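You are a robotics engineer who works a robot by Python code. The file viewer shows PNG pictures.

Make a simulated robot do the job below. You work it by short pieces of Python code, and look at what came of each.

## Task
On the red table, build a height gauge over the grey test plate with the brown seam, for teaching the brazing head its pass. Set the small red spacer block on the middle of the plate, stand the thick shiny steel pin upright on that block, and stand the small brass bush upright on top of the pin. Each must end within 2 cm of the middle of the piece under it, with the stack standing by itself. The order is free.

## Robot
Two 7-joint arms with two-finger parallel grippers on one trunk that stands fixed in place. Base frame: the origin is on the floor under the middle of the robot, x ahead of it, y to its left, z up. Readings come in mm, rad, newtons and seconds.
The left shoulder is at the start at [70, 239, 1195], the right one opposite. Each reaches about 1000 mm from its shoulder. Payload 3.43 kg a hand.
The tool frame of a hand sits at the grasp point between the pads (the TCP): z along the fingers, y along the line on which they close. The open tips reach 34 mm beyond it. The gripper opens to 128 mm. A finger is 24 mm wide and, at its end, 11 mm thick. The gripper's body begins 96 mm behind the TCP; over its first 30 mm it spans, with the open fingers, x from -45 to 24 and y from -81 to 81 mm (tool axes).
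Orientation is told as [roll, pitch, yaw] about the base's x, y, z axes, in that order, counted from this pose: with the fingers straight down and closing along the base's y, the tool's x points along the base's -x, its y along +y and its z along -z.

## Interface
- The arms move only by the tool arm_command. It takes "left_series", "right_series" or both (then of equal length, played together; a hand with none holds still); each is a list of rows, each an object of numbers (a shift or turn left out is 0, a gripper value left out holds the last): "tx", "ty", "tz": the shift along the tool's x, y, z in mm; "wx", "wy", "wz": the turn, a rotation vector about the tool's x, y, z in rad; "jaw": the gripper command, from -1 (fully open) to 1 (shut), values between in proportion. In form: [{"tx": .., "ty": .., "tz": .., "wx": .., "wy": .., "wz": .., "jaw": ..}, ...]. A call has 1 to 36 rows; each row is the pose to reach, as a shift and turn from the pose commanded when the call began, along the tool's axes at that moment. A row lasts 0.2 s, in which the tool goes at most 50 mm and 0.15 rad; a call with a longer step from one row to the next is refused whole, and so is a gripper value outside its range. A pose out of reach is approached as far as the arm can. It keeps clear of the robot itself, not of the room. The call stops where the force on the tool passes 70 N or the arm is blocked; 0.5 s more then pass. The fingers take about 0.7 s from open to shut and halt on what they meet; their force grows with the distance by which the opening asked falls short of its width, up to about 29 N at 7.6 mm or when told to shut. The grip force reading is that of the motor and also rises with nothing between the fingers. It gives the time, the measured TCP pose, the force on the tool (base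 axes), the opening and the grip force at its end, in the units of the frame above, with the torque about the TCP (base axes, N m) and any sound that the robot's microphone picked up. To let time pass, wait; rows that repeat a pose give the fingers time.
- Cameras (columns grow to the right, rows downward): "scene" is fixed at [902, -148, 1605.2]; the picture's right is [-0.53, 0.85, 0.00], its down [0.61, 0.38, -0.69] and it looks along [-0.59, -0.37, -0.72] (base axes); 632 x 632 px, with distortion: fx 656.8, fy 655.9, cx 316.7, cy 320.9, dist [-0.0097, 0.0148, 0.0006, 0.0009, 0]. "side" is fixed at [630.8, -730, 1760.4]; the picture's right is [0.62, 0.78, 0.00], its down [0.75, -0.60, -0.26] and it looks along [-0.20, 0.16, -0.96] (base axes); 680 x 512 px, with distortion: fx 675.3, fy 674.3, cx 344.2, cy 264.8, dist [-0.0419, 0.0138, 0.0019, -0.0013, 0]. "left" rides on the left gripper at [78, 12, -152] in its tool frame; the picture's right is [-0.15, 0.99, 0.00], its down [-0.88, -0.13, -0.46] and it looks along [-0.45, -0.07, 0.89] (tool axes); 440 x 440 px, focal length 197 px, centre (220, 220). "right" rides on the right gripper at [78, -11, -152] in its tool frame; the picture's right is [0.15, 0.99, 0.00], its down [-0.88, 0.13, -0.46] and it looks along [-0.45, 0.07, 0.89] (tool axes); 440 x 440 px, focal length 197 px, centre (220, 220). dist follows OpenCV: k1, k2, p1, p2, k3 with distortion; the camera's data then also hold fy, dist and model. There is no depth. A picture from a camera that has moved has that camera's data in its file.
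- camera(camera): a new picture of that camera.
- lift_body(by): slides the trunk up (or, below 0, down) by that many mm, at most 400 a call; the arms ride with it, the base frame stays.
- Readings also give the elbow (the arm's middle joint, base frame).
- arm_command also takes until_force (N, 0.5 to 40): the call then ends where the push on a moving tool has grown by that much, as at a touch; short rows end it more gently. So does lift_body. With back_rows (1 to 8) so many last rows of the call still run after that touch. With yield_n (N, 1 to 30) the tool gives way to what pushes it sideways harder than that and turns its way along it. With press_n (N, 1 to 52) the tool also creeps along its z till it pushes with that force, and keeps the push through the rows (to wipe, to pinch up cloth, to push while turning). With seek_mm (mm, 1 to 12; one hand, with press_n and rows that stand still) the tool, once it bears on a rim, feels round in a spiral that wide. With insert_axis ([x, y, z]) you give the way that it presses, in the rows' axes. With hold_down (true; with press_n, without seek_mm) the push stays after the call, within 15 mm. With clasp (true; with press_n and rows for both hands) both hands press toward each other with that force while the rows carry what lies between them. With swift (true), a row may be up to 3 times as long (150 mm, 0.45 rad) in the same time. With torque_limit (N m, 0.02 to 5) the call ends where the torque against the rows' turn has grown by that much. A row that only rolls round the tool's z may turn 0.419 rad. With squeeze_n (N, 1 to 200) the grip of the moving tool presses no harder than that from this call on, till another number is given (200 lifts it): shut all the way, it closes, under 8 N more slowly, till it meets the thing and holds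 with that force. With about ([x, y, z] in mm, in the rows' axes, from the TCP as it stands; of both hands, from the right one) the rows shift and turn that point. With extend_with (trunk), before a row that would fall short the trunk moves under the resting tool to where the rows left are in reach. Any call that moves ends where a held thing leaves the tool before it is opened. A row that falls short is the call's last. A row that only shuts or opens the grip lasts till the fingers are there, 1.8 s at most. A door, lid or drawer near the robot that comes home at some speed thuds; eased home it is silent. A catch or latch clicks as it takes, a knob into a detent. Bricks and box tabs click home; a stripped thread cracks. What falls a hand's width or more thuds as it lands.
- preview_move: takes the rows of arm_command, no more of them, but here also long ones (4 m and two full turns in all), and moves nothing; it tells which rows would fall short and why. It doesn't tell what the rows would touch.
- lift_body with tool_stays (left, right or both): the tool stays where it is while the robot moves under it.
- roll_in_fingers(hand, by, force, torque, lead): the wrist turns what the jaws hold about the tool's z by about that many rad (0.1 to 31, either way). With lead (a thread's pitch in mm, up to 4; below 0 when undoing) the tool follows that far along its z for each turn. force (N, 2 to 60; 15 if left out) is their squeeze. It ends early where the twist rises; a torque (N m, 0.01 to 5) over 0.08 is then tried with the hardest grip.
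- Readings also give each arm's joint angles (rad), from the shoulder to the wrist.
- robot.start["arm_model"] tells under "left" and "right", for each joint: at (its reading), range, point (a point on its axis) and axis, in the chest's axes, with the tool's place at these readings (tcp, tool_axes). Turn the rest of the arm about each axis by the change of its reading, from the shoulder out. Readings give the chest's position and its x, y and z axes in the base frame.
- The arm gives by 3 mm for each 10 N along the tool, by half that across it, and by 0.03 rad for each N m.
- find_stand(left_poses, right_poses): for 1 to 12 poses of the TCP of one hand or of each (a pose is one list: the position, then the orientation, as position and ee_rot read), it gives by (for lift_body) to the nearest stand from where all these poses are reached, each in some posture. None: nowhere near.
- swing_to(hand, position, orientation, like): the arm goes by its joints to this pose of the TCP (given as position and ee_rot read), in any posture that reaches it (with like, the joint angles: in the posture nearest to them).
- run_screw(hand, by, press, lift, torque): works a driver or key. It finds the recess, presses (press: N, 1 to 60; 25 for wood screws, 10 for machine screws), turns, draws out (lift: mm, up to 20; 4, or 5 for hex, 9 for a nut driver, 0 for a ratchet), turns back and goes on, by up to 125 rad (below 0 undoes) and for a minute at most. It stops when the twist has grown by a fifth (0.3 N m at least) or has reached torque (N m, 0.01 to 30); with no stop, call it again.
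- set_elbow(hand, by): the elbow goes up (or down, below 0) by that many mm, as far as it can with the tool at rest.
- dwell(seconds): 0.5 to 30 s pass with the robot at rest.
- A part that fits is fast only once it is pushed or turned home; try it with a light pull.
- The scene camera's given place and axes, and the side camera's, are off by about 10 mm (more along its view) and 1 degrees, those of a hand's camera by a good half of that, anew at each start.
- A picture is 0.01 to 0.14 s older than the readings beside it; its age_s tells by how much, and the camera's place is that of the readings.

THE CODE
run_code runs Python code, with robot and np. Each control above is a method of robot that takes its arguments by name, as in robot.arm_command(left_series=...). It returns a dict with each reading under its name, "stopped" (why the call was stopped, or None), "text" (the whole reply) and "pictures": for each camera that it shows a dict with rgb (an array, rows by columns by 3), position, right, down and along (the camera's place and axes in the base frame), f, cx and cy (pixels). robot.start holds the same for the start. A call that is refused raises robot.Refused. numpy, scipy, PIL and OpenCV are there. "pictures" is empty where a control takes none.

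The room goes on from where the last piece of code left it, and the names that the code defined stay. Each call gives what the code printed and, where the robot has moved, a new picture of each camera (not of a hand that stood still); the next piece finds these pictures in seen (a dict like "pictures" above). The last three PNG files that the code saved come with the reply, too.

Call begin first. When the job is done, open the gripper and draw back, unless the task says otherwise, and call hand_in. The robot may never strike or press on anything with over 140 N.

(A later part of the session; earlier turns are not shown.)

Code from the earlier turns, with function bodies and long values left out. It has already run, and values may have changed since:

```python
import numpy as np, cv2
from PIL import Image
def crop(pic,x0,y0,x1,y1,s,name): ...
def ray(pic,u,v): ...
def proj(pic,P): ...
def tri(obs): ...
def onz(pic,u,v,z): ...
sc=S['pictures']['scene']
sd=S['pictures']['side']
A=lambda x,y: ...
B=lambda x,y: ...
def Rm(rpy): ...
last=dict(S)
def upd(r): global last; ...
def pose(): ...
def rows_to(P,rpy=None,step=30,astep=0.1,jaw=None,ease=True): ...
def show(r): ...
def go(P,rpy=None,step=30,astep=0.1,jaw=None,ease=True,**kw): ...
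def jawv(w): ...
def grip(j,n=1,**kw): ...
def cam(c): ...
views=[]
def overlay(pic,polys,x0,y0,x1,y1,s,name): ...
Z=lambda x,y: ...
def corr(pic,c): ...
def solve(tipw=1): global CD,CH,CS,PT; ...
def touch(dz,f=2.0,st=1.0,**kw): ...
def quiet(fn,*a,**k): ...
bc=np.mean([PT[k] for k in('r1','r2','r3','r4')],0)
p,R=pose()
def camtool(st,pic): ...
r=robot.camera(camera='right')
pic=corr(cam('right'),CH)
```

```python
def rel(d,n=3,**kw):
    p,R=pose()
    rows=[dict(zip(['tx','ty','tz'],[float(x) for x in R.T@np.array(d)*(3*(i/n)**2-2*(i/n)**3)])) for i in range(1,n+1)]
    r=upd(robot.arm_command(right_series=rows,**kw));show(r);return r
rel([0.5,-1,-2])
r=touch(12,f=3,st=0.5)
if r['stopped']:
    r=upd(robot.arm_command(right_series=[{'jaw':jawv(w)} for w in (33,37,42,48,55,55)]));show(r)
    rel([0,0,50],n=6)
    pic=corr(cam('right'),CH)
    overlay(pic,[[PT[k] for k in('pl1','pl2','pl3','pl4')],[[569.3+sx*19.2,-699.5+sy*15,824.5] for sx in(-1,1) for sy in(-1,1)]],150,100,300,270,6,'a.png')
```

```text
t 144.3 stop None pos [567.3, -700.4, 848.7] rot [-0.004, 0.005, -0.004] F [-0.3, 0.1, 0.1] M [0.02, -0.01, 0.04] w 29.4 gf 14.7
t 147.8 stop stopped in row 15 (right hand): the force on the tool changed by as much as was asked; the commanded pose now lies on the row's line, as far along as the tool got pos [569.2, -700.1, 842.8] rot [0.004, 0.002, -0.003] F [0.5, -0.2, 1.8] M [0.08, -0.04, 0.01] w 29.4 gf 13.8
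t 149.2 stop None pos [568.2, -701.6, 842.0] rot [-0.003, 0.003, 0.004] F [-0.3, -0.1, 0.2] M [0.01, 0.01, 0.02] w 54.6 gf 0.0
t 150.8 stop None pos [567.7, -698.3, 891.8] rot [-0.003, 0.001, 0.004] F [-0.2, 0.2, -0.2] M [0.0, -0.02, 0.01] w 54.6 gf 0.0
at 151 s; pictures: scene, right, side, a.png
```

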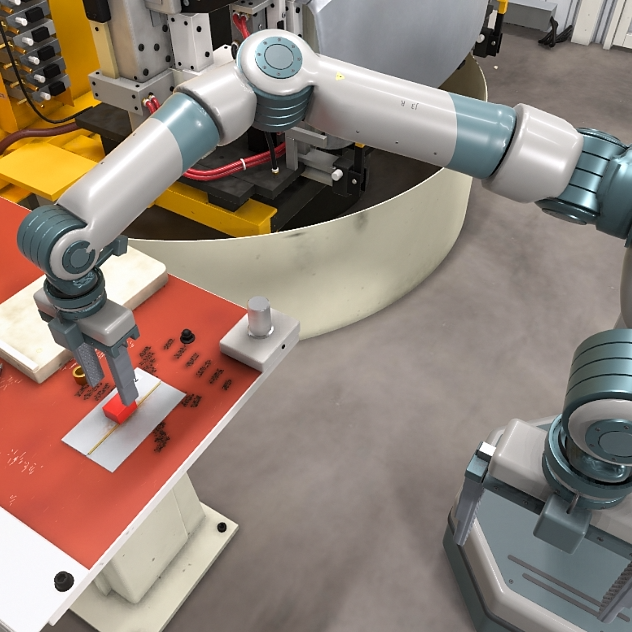

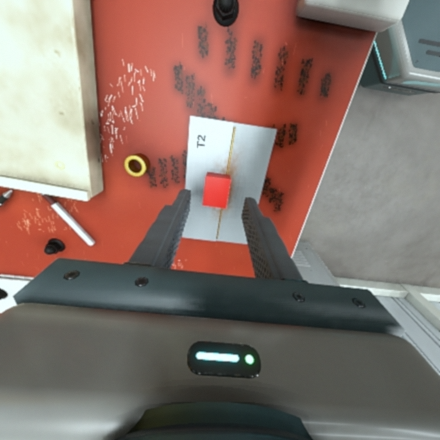

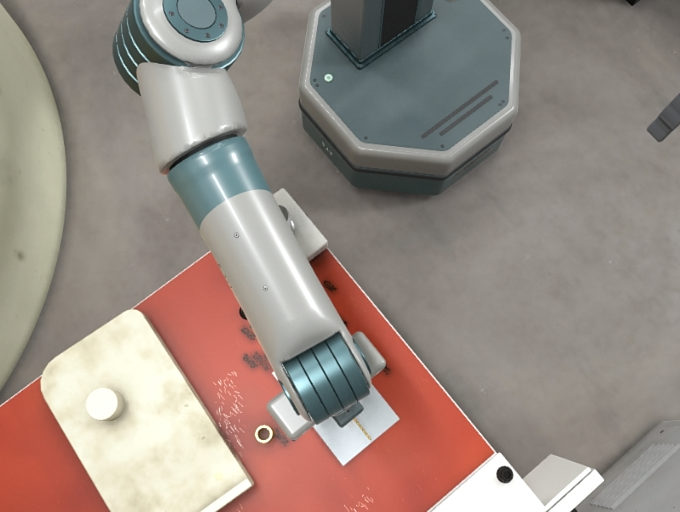

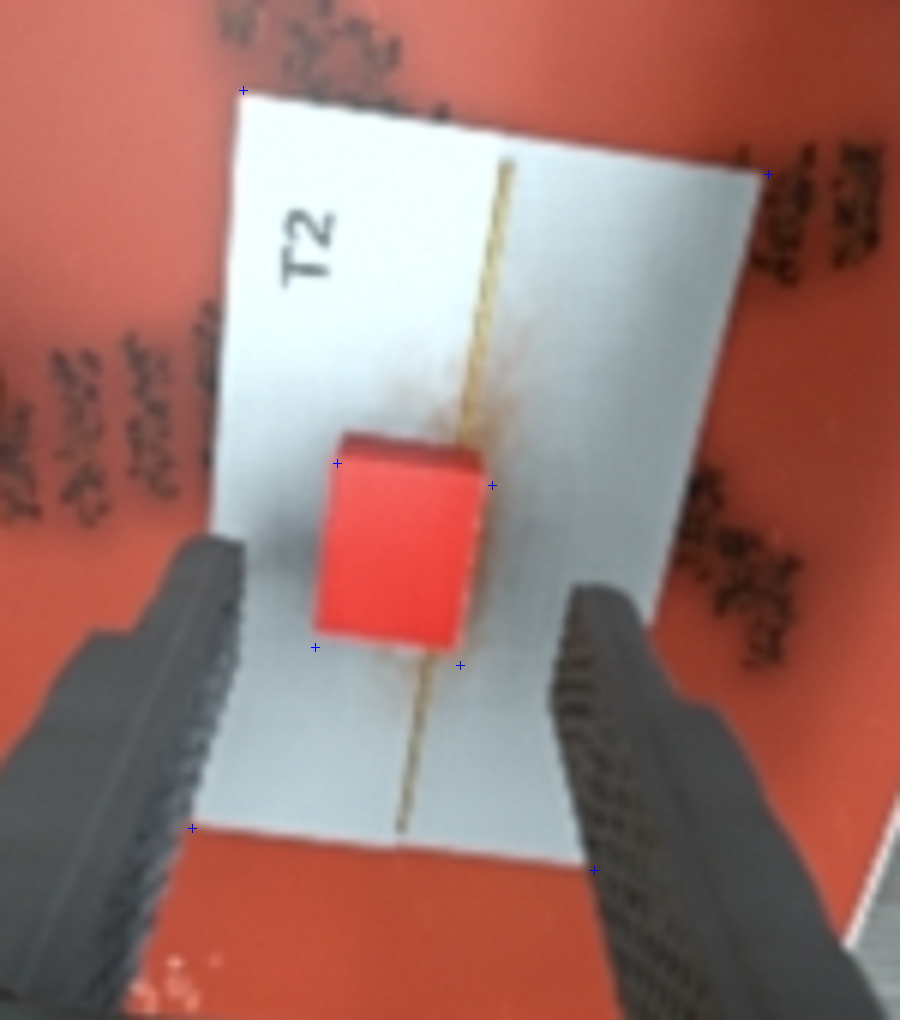

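```python
views.append((dict(last),cam('right')))
go([560,-690,980],[0,0,0])
go([400,-608,975],[0,0,0],jaw=jawv(80))
views.append((dict(last),cam('right')))
go([338.7,-608,945],[0,0,0])
views.append((dict(last),cam('right')))
def circ(c,r,n=12): return [[c[0]+r*np.cos(t),c[1]+r*np.sin(t),c[2]] for t in np.linspace(0,2*np.pi,n,endpoint=False)]
pc=PT['pintop']
for i,n,box in ((6,'a',(160,40,290,200)),(7,'b',(160,110,290,270))):
    overlay(corr(views[i][1],CH),[circ([pc[0],pc[1],885],17.5),circ([pc[0],pc[1],825],22)],*box,6,n+'.png')
crop(cam('scene'),70,350,200,480,7,'c.png')
```

```text
t 152.4 stop None pos [559.1, -691.6, 979.5] rot [0.004, 0.0, -0.004] F [-1.2, 0.0, -0.3] M [-0.02, 0.0, 0.01] w 54.6 gf 0.1
t 154.9 stop None pos [401.6, -608.3, 975.4] rot [-0.002, -0.002, 0.003] F [0.3, 0.8, 0.0] M [-0.01, -0.01, -0.04] w 79.9 gf 0.1
t 157.4 stop None pos [340.9, -607.2, 945.9] rot [0.002, 0.007, -0.001] F [-0.2, -0.8, -0.4] M [0.03, 0.0, -0.01] w 79.9 gf 0.0
at 157 s; pictures: scene, right, side, a.png, b.png, c.png
```

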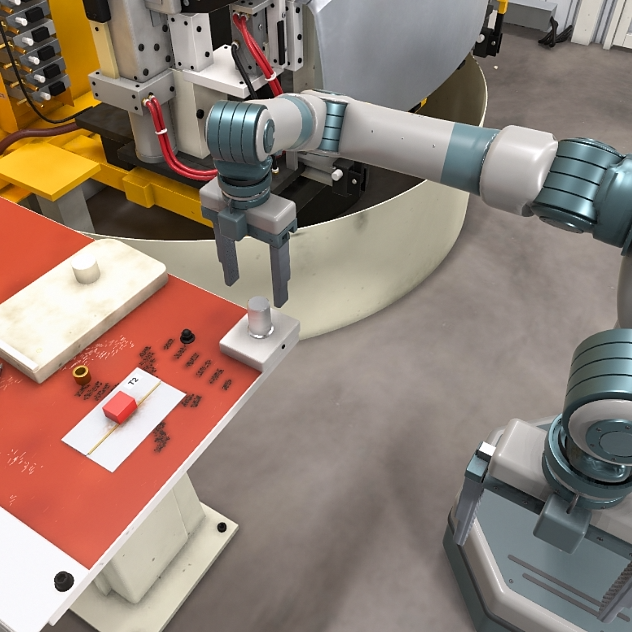

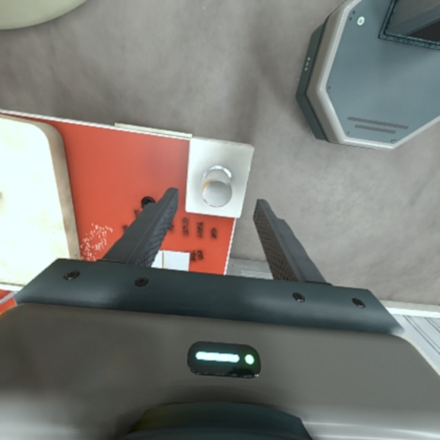

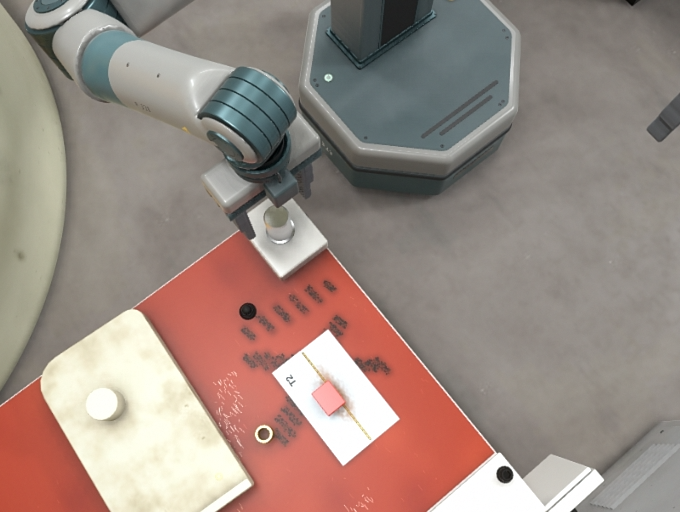

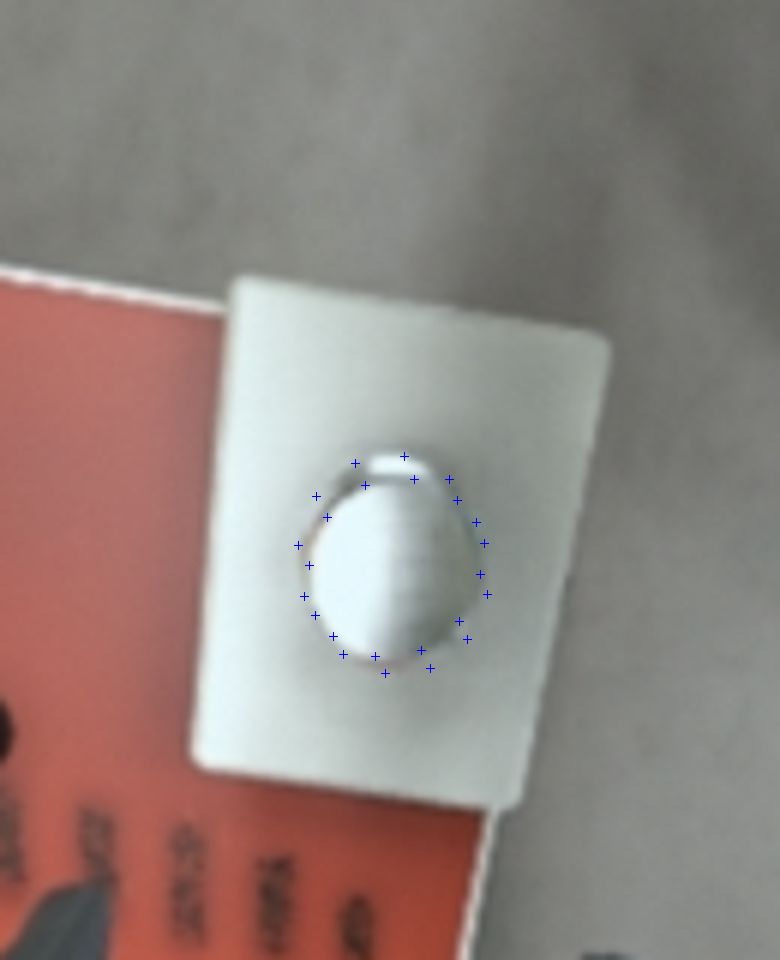

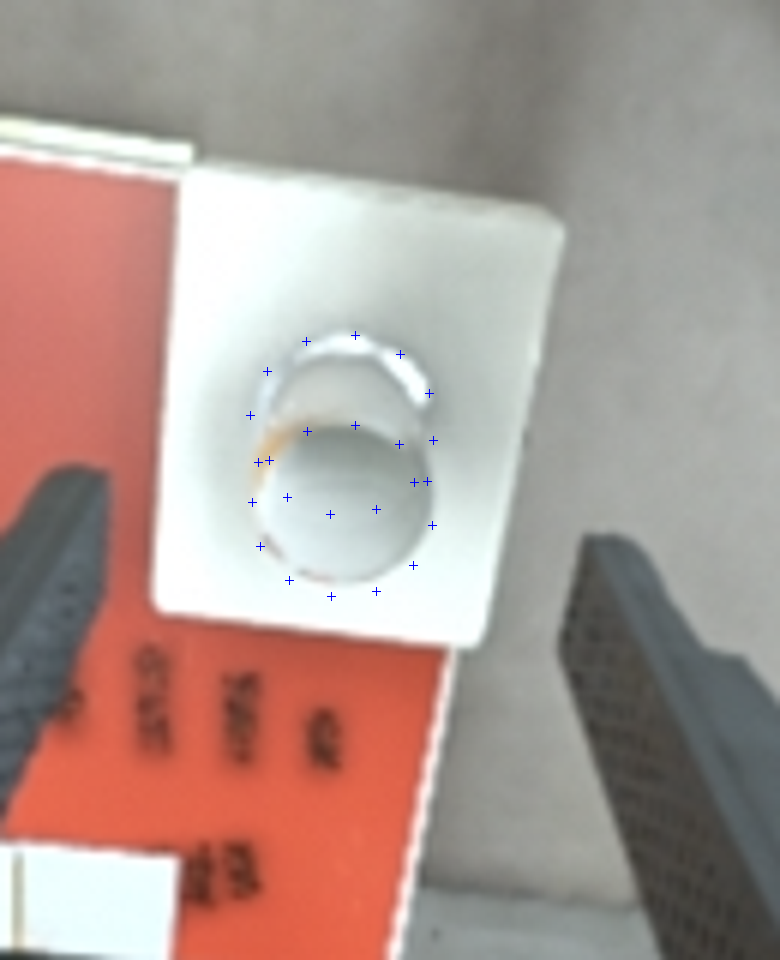

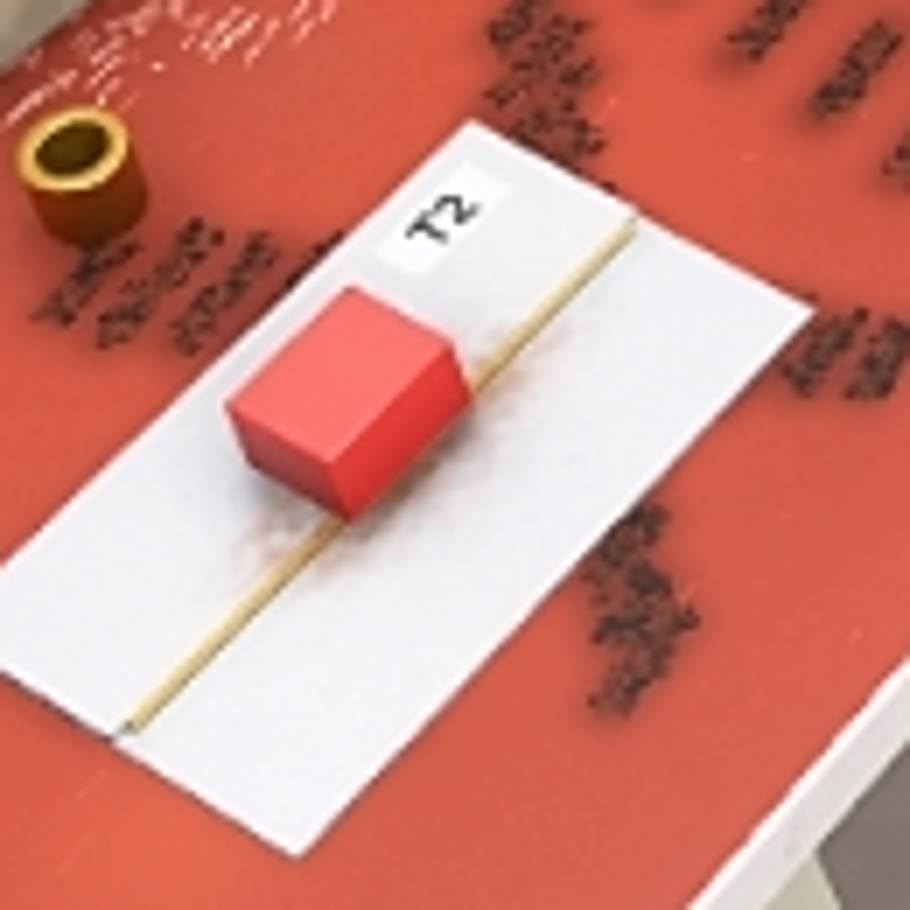

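```python
sd_b=cam('side'); crop(sd_b,290,360,370,440,10,'b.png')
go([337.5,-608,925],[0,0,0],jaw=jawv(64),step=10)
go([337.5,-608,872],[0,0,0],step=6,until_force=5)
grip(1,squeeze_n=12)
pic=corr(cam('right'),CH);p,R=pose()
overlay(pic,[circ([p[0],p[1],885],17)],160,160,290,290,7,'a.png')
```

```text
t 158.6 stop None pos [335.6, -609.5, 924.3] rot [0.002, -0.002, -0.002] F [-1.0, 1.3, 0.7] M [0.02, 0.03, 0.0] w 64.7 gf 0.2
t 161.9 stop None pos [336.7, -608.7, 872.8] rot [0.002, -0.002, -0.002] F [-0.6, -0.5, 0.7] M [0.03, 0.01, 0.01] w 64.7 gf 0.2
t 164.9 stop None pos [337.3, -608.3, 871.3] rot [-0.001, 0.0, -0.001] F [0.0, 0.6, -2.5] M [-0.02, 0.02, 0.01] w 35.6 gf 11.5
at 165 s; pictures: scene, right, side, b.png, a.png
```

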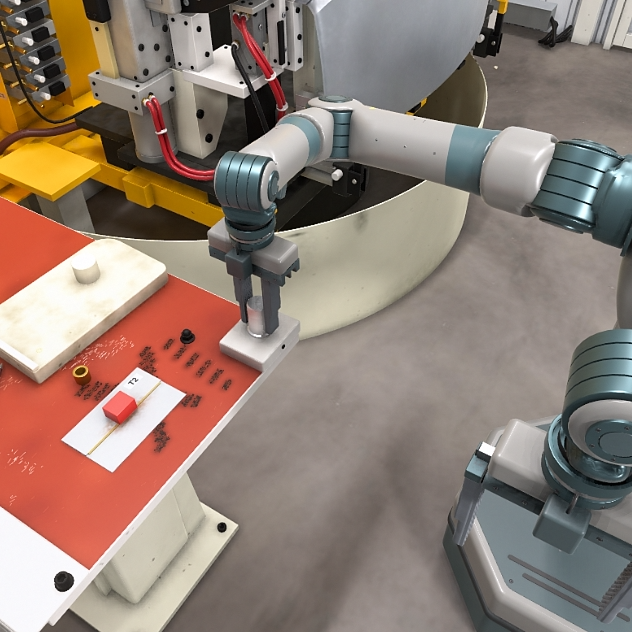

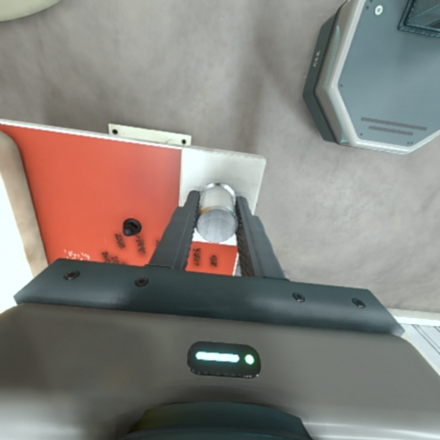

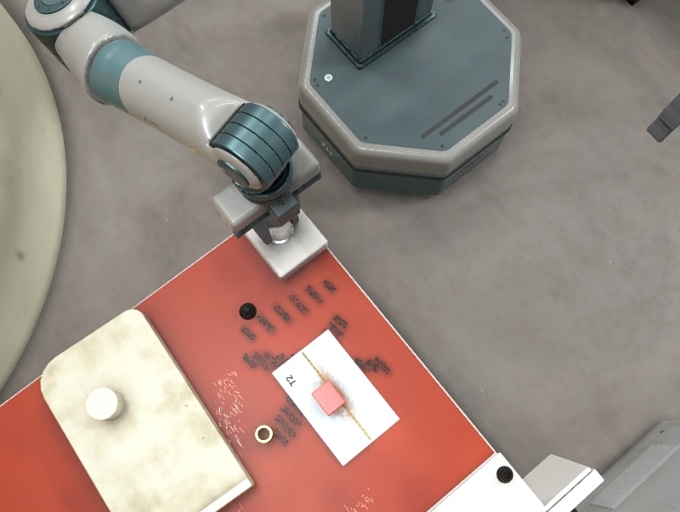

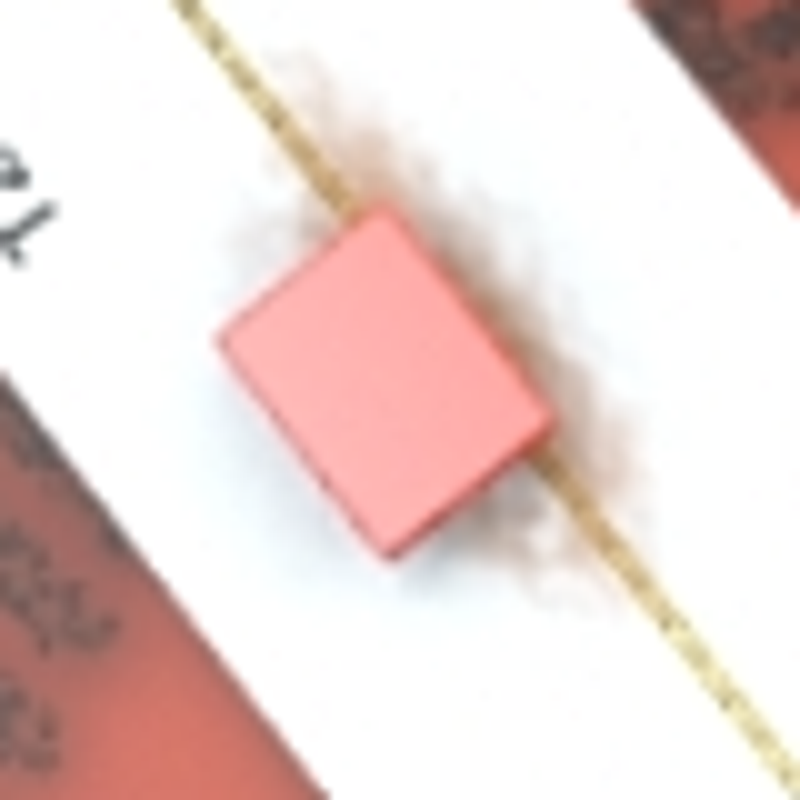

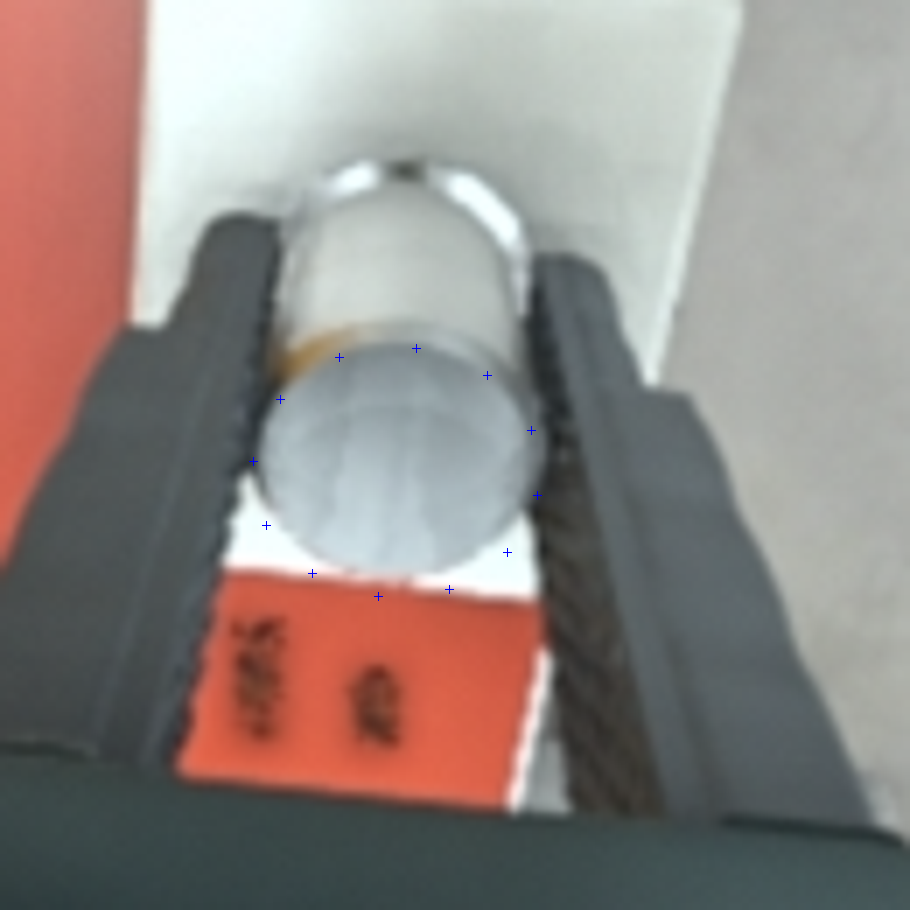

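```python
s1,s2=corr(sc,CS),corr(sd,CD)
a=lambda x,y:(s1,70+x/7-.5,350+y/7-.5); b=lambda x,y:(s2,290+x/10-.5,360+y/10-.5)
BK=[tri([a(*u),b(*v)]) for u,v in (((351,286),(216,340)),((455,340),(380,198)),((330,460),(555,412)),((224,404),(388,553)))]
print(BK);bk=np.mean([q[0] for q in BK],0);print(bk)
grip(1,squeeze_n=200)
r=rel([0,0,12],n=10,until_force=15)
r=upd(robot.dwell(seconds=1));show(r)
crop(cam('scene'),210,260,310,380,8,'a.png')
```

```text
[(array([ 548.9, -714.2,  824.5]), [0.1, 0.1]), (array([ 547.9, -685.3,  824.9]), [0.3, 0.3]), (array([ 585. , -684.6,  826.8]), [0.4, 0.4]), (array([ 585.8, -713.6,  826.1]), [0.6, 0.6])]
[ 566.9   -699.425  825.575]
t 165.3 stop None pos [337.6, -608.5, 871.3] rot [0.001, 0.002, -0.001] F [-0.4, -0.3, -2.9] M [-0.01, -0.03, 0.0] w 35.7 gf 28.4
t 167.9 stop None pos [337.4, -607.3, 886.1] rot [0.001, 0.002, -0.001] F [0.9, -0.6, -5.2] M [0.01, -0.03, -0.04] w 35.7 gf 28.9
t 168.9 stop None pos [337.5, -607.4, 886.3] rot [0.001, 0.002, -0.001] F [-0.4, -0.1, -5.0] M [-0.01, -0.04, 0.05] w 35.7 gf 28.8
at 169 s; pictures: scene, right, side, a.png
```

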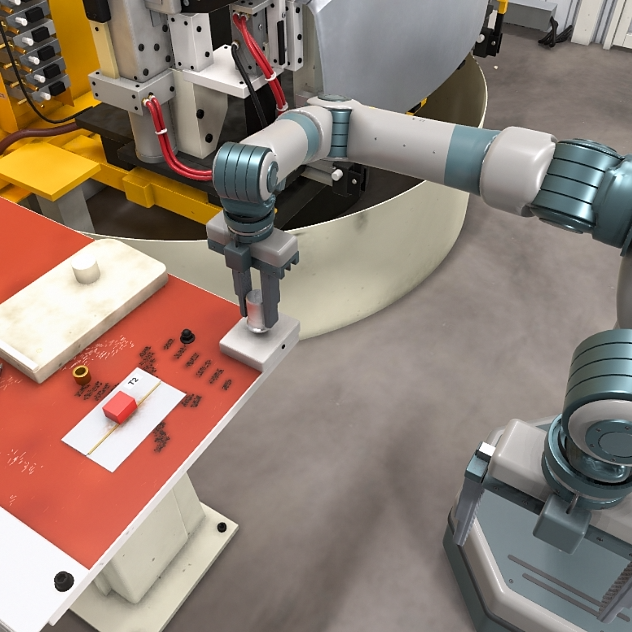

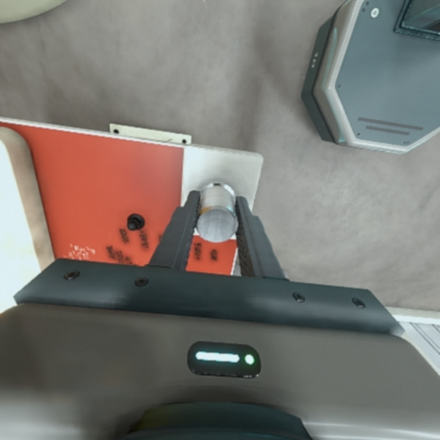

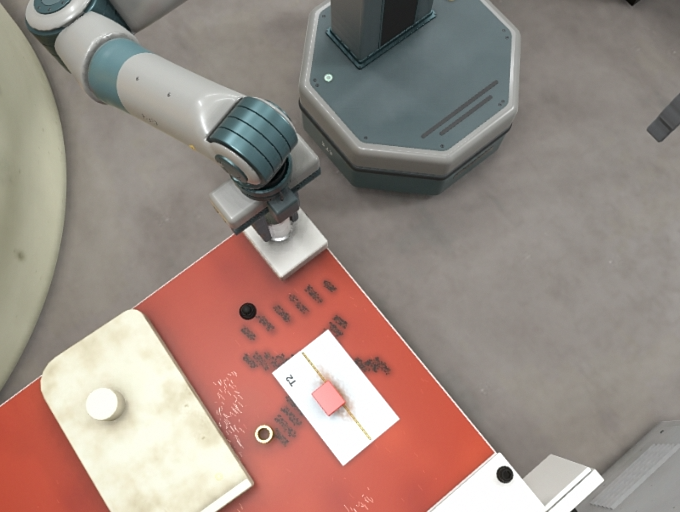

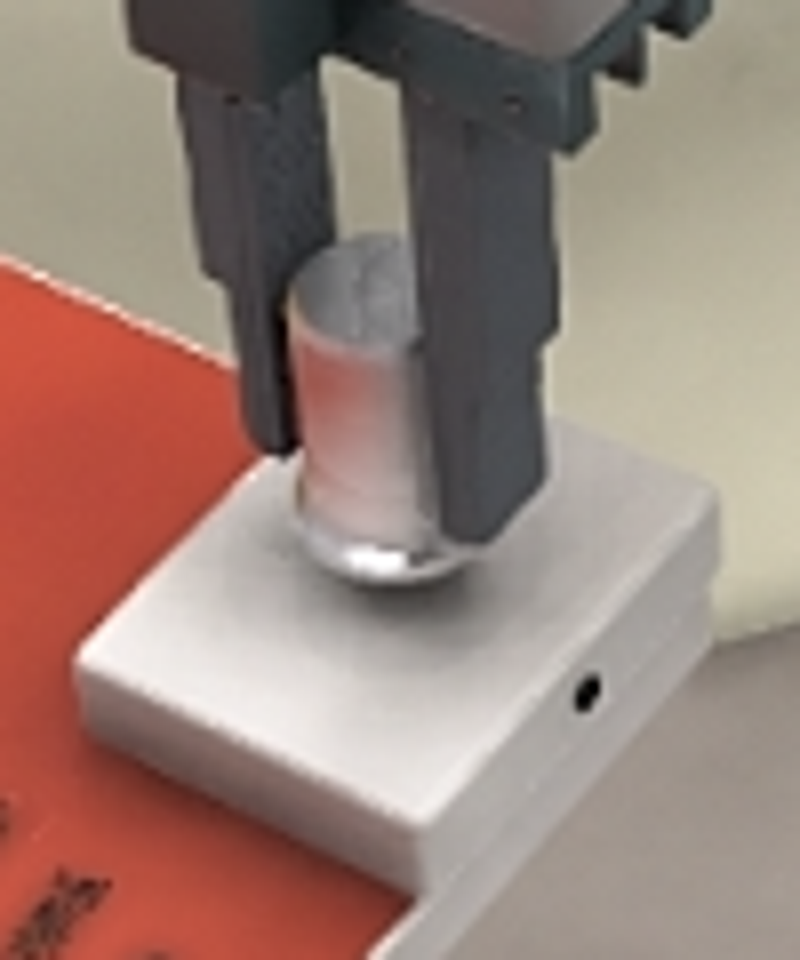

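```python
go([337.5,-608,935],[0,0,0],step=15)
go([568,-700,925],[0,0,0],step=20)
go([568,-700,884],[0,0,0],step=8)
pic=corr(cam('right'),CH);p,R=pose()
overlay(pic,[[q[0] for q in BK],circ([p[0]-1.3,p[1],p[2]-48],21.5)],160,140,290,270,7,'a.png')
ps=corr(cam('scene'),CS)
overlay(ps,[[q[0] for q in BK],circ([p[0]-1.3,p[1],p[2]-48],21.5)],70,340,170,440,9,'b.png')
```

```text
t 170.8 stop None pos [337.6, -609.1, 934.0] rot [0.001, 0.002, -0.001] F [0.7, -0.5, -5.0] M [0.01, 0.0, -0.03] w 35.7 gf 28.1
t 175.3 stop None pos [567.3, -698.1, 925.0] rot [-0.006, -0.006, 0.009] F [-0.2, 0.1, -4.5] M [0.0, 0.0, 0.01] w 35.7 gf 28.3
t 177.5 stop None pos [568.1, -700.9, 883.5] rot [0.001, 0.005, -0.006] F [0.2, -0.4, -4.3] M [-0.02, 0.03, 0.0] w 35.7 gf 28.4
at 177 s; pictures: scene, right, side, a.png, b.png
```

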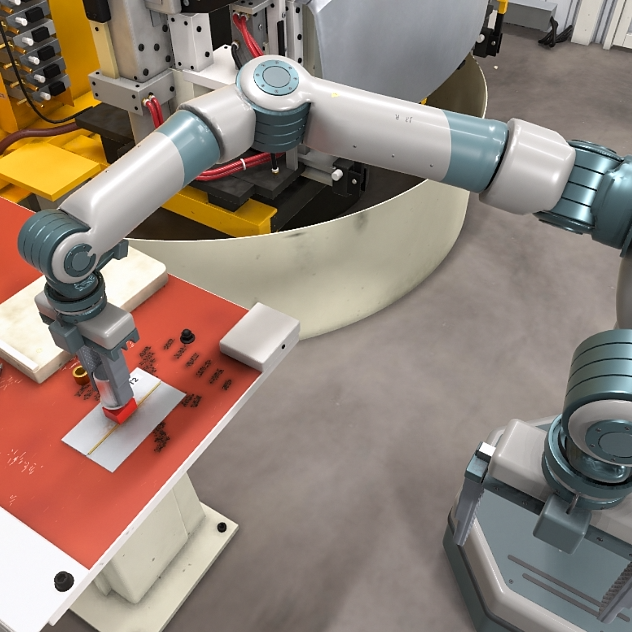

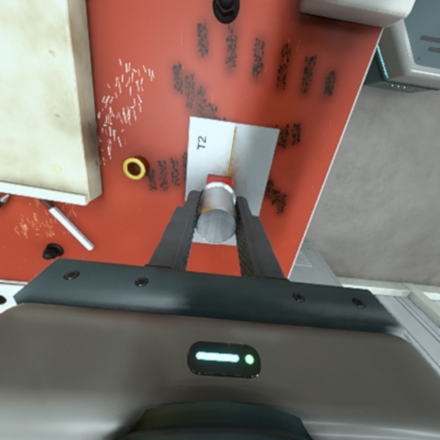

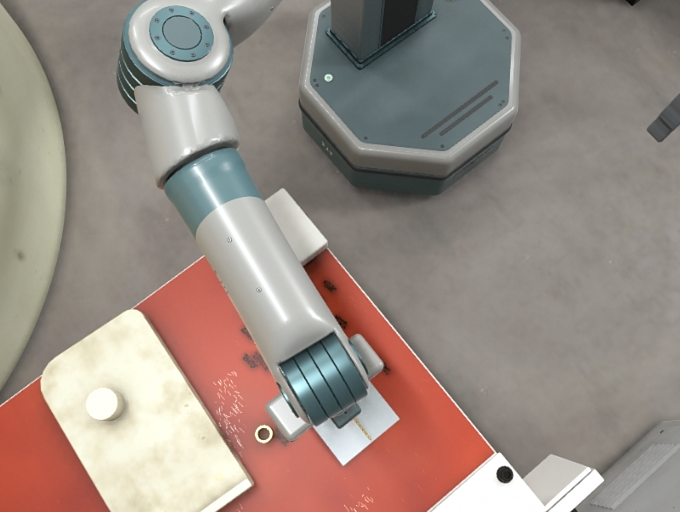

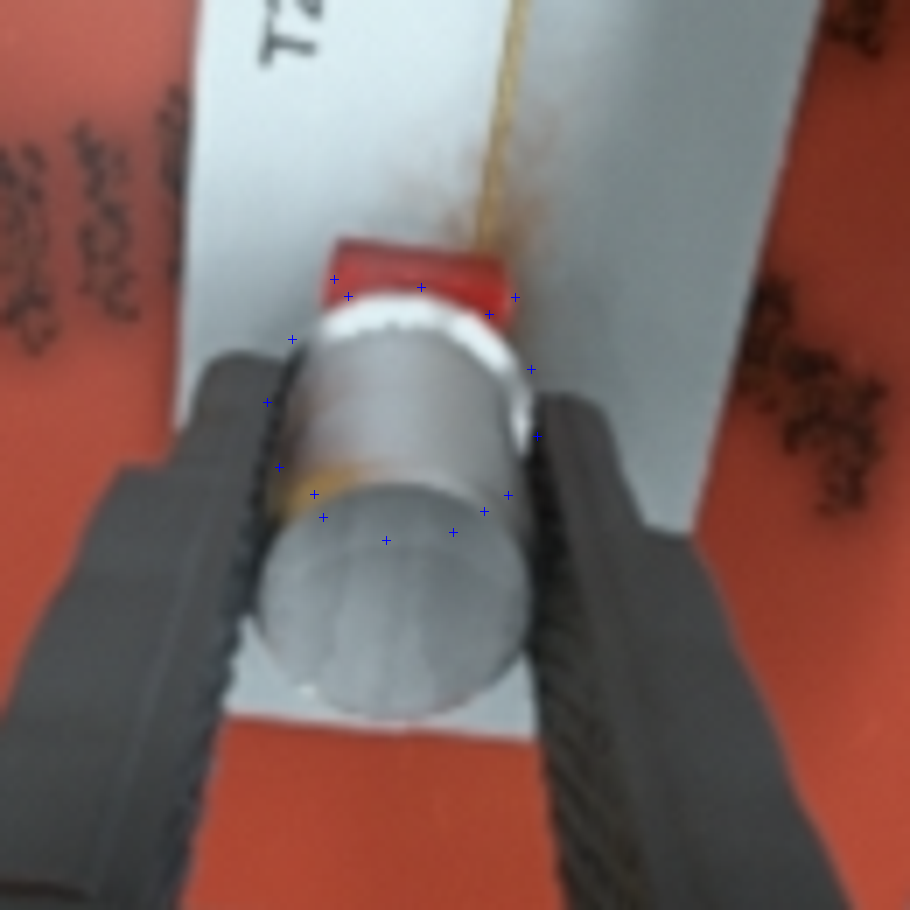

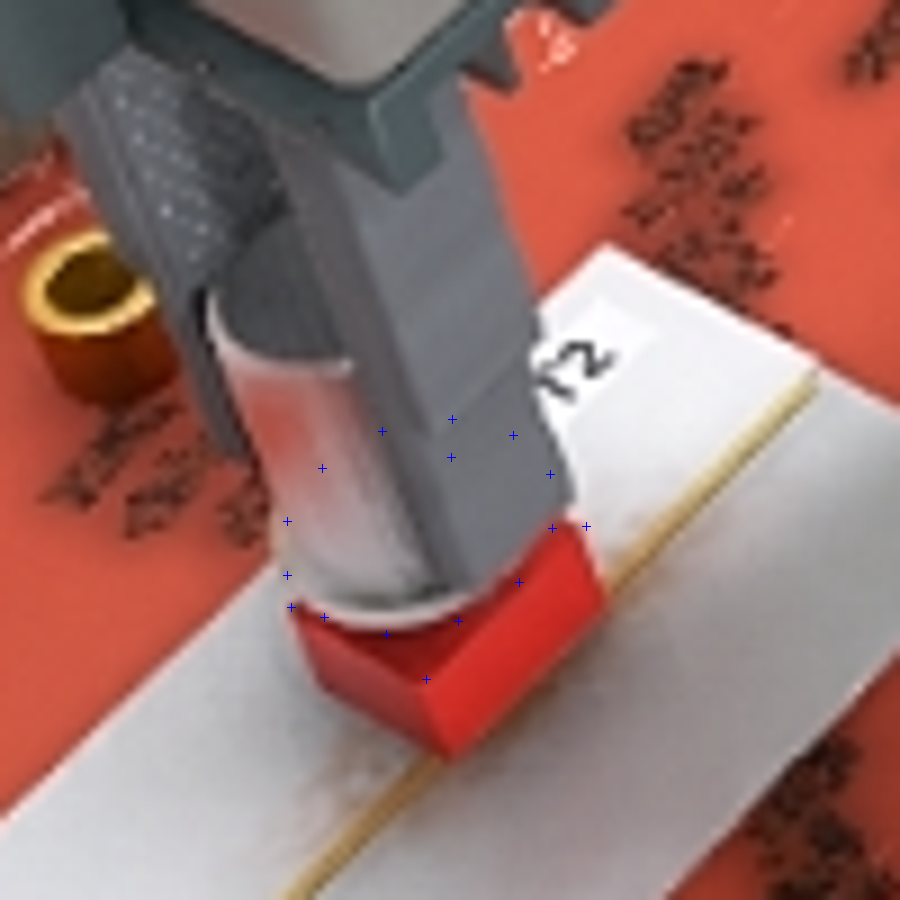

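```python
rel([-1,0,-4],n=4)
r=touch(14,f=5,st=0.4)
r=upd(robot.dwell(seconds=1));show(r)
crop(cam('scene'),70,340,170,440,9,'b.png')
```

```text
t 178.5 stop None pos [567.2, -699.8, 880.8] rot [0.0, 0.001, -0.004] F [0.3, 1.0, -4.6] M [0.0, -0.02, 0.0] w 35.7 gf 28.5
t 184.4 stop stopped in row 27 (right hand): the force on the tool changed by as much as was asked; the commanded pose now lies on the row's line, as far along as the tool got pos [568.2, -699.0, 871.4] rot [0.002, 0.001, -0.004] F [0.3, 0.1, -2.3] M [0.03, -0.01, 0.01] w 35.7 gf 28.5
t 185.4 stop None pos [568.1, -699.1, 871.3] rot [0.0, 0.001, -0.004] F [-0.3, -0.3, -4.4] M [0.01, 0.04, 0.0] w 35.7 gf 28.4
at 186 s; pictures: scene, right, side, b.png
```

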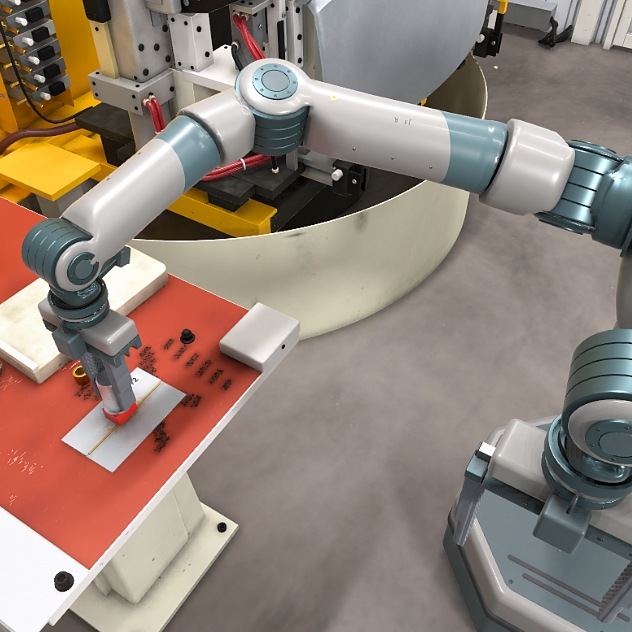

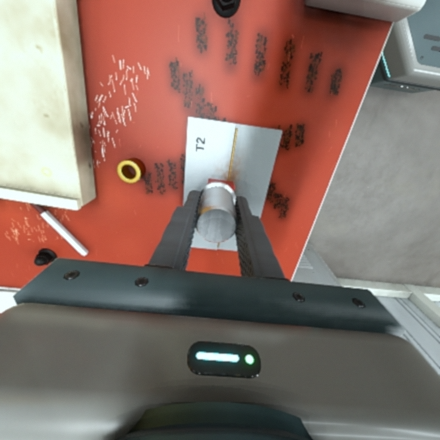

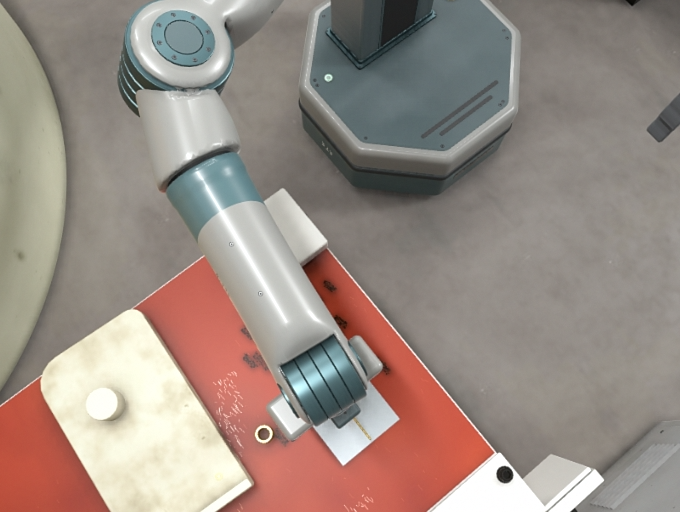

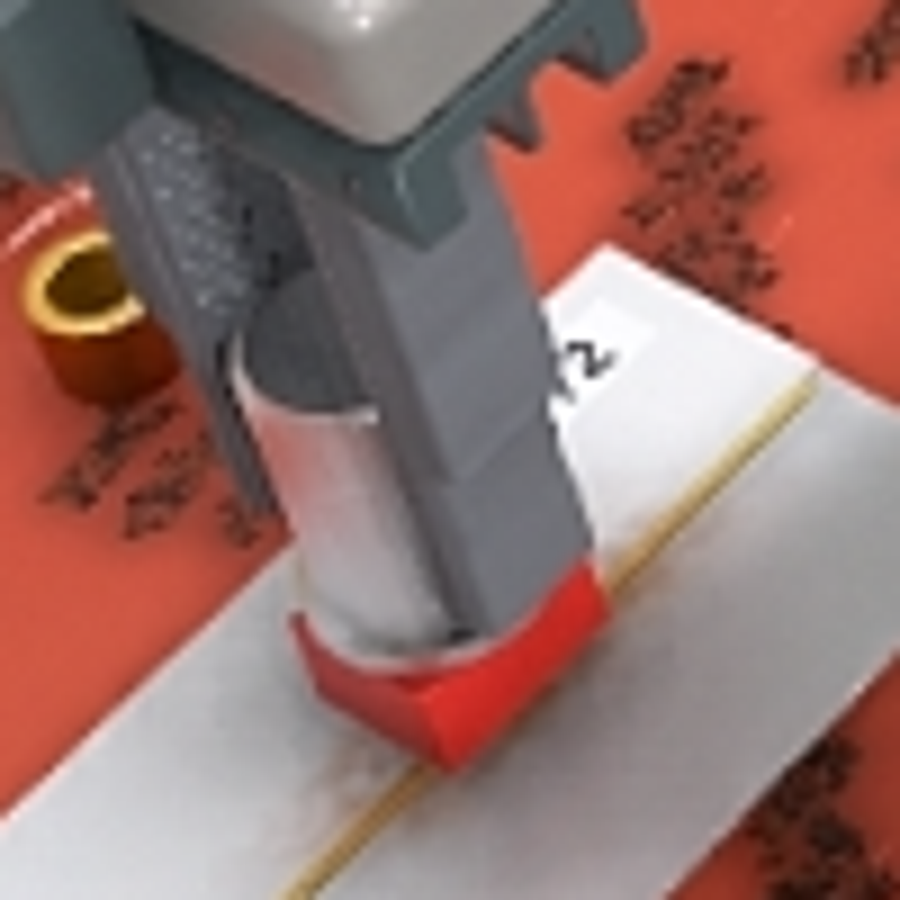

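```python
pic2=corr(cam('right'),CH);p,R=pose()
BKp=[q[0] for q in BK]; BKb=[q-[0,0,21.3] for q in BKp]
overlay(pic2,[BKp,BKb,[PT['pl1'],PT['pl2']]],175,110,290,230,8,'a.png')
ps2=corr(cam('scene'),CS)
def z(pic,x0,y0,x1,y1,s): return np.array(Image.fromarray(pic['rgb'][y0:y1,x0:x1]).resize(((x1-x0)*s,(y1-y0)*s),Image.BICUBIC))
Image.fromarray(np.hstack([z(ps,95,390,145,435,12),z(ps2,95,390,145,435,12)])).save('b.png')
```

```text
at 186 s; pictures: a.png, b.png
```

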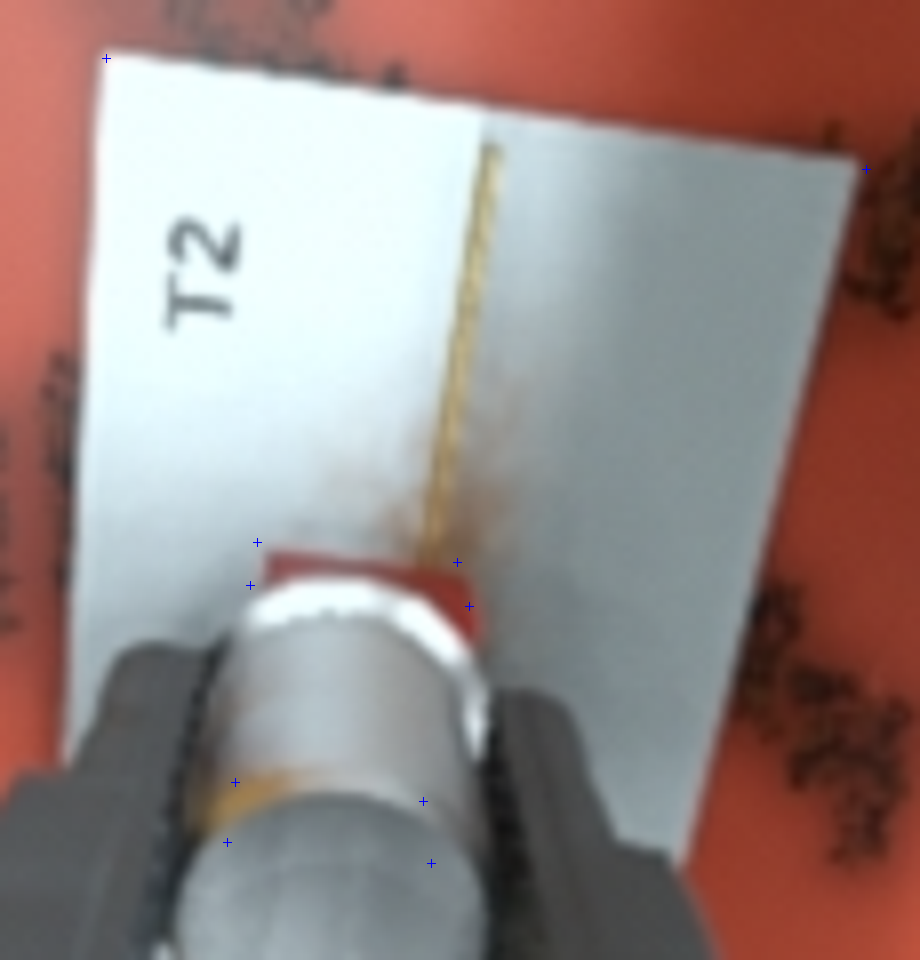

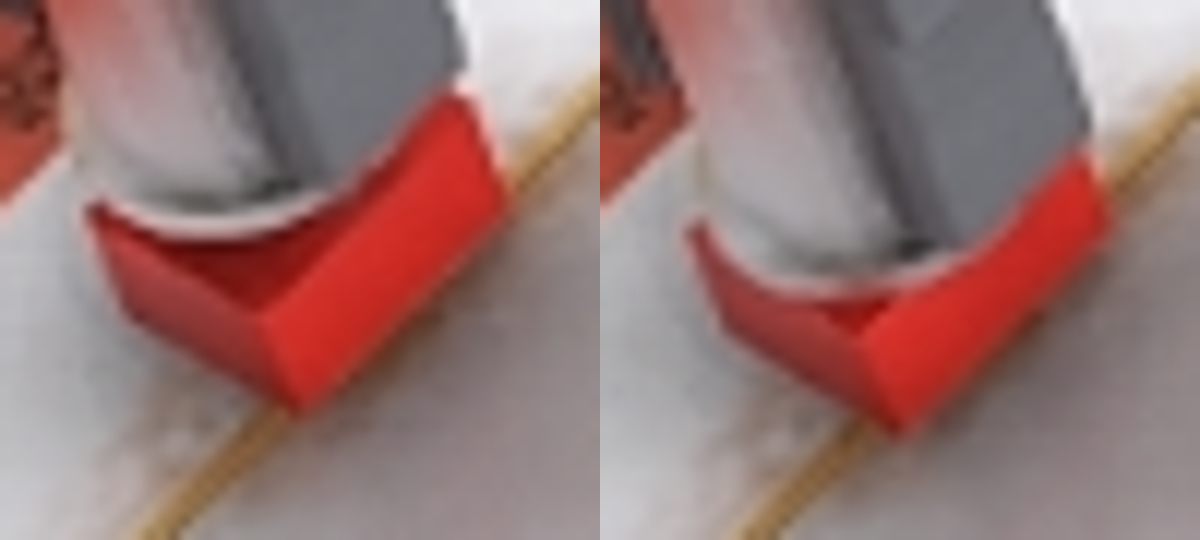

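```python
ims=[z(ps2,95,390,145,435,8)]
for i in range(3):
    rel([0,0,-0.5],n=2)
    r=upd(robot.dwell(seconds=0.6));show(r)
    ims.append(z(cam('scene'),95,390,145,435,8))
    if r['right_force'][2]>-0.5: break
Image.fromarray(np.hstack(ims)).save('b.png')
pic2=corr(cam('right'),CH)
overlay(pic2,[BKp,BKb,[PT['pl1'],PT['pl2']]],175,110,290,230,8,'a.png')
```

```text
t 186.3 stop None pos [568.2, -699.1, 871.3] rot [0.0, 0.001, -0.004] F [-0.5, 0.3, -3.9] M [-0.02, 0.01, -0.03] w 35.7 gf 28.6
t 186.9 stop None pos [568.1, -699.1, 871.3] rot [0.0, 0.001, -0.004] F [-0.1, 0.0, -5.5] M [0.01, -0.01, 0.02] w 35.7 gf 28.8
t 187.5 stop None pos [567.9, -698.9, 871.4] rot [0.0, -0.001, -0.004] F [1.2, 0.8, -1.9] M [-0.03, 0.0, -0.01] w 35.7 gf 28.9
t 188.1 stop None pos [566.3, -701.1, 871.8] rot [0.003, 0.002, -0.009] F [-0.8, 0.4, -0.2] M [0.04, 0.04, 0.0] w 35.7 gf 28.1
at 188 s; pictures: scene, side, b.png, a.png
```

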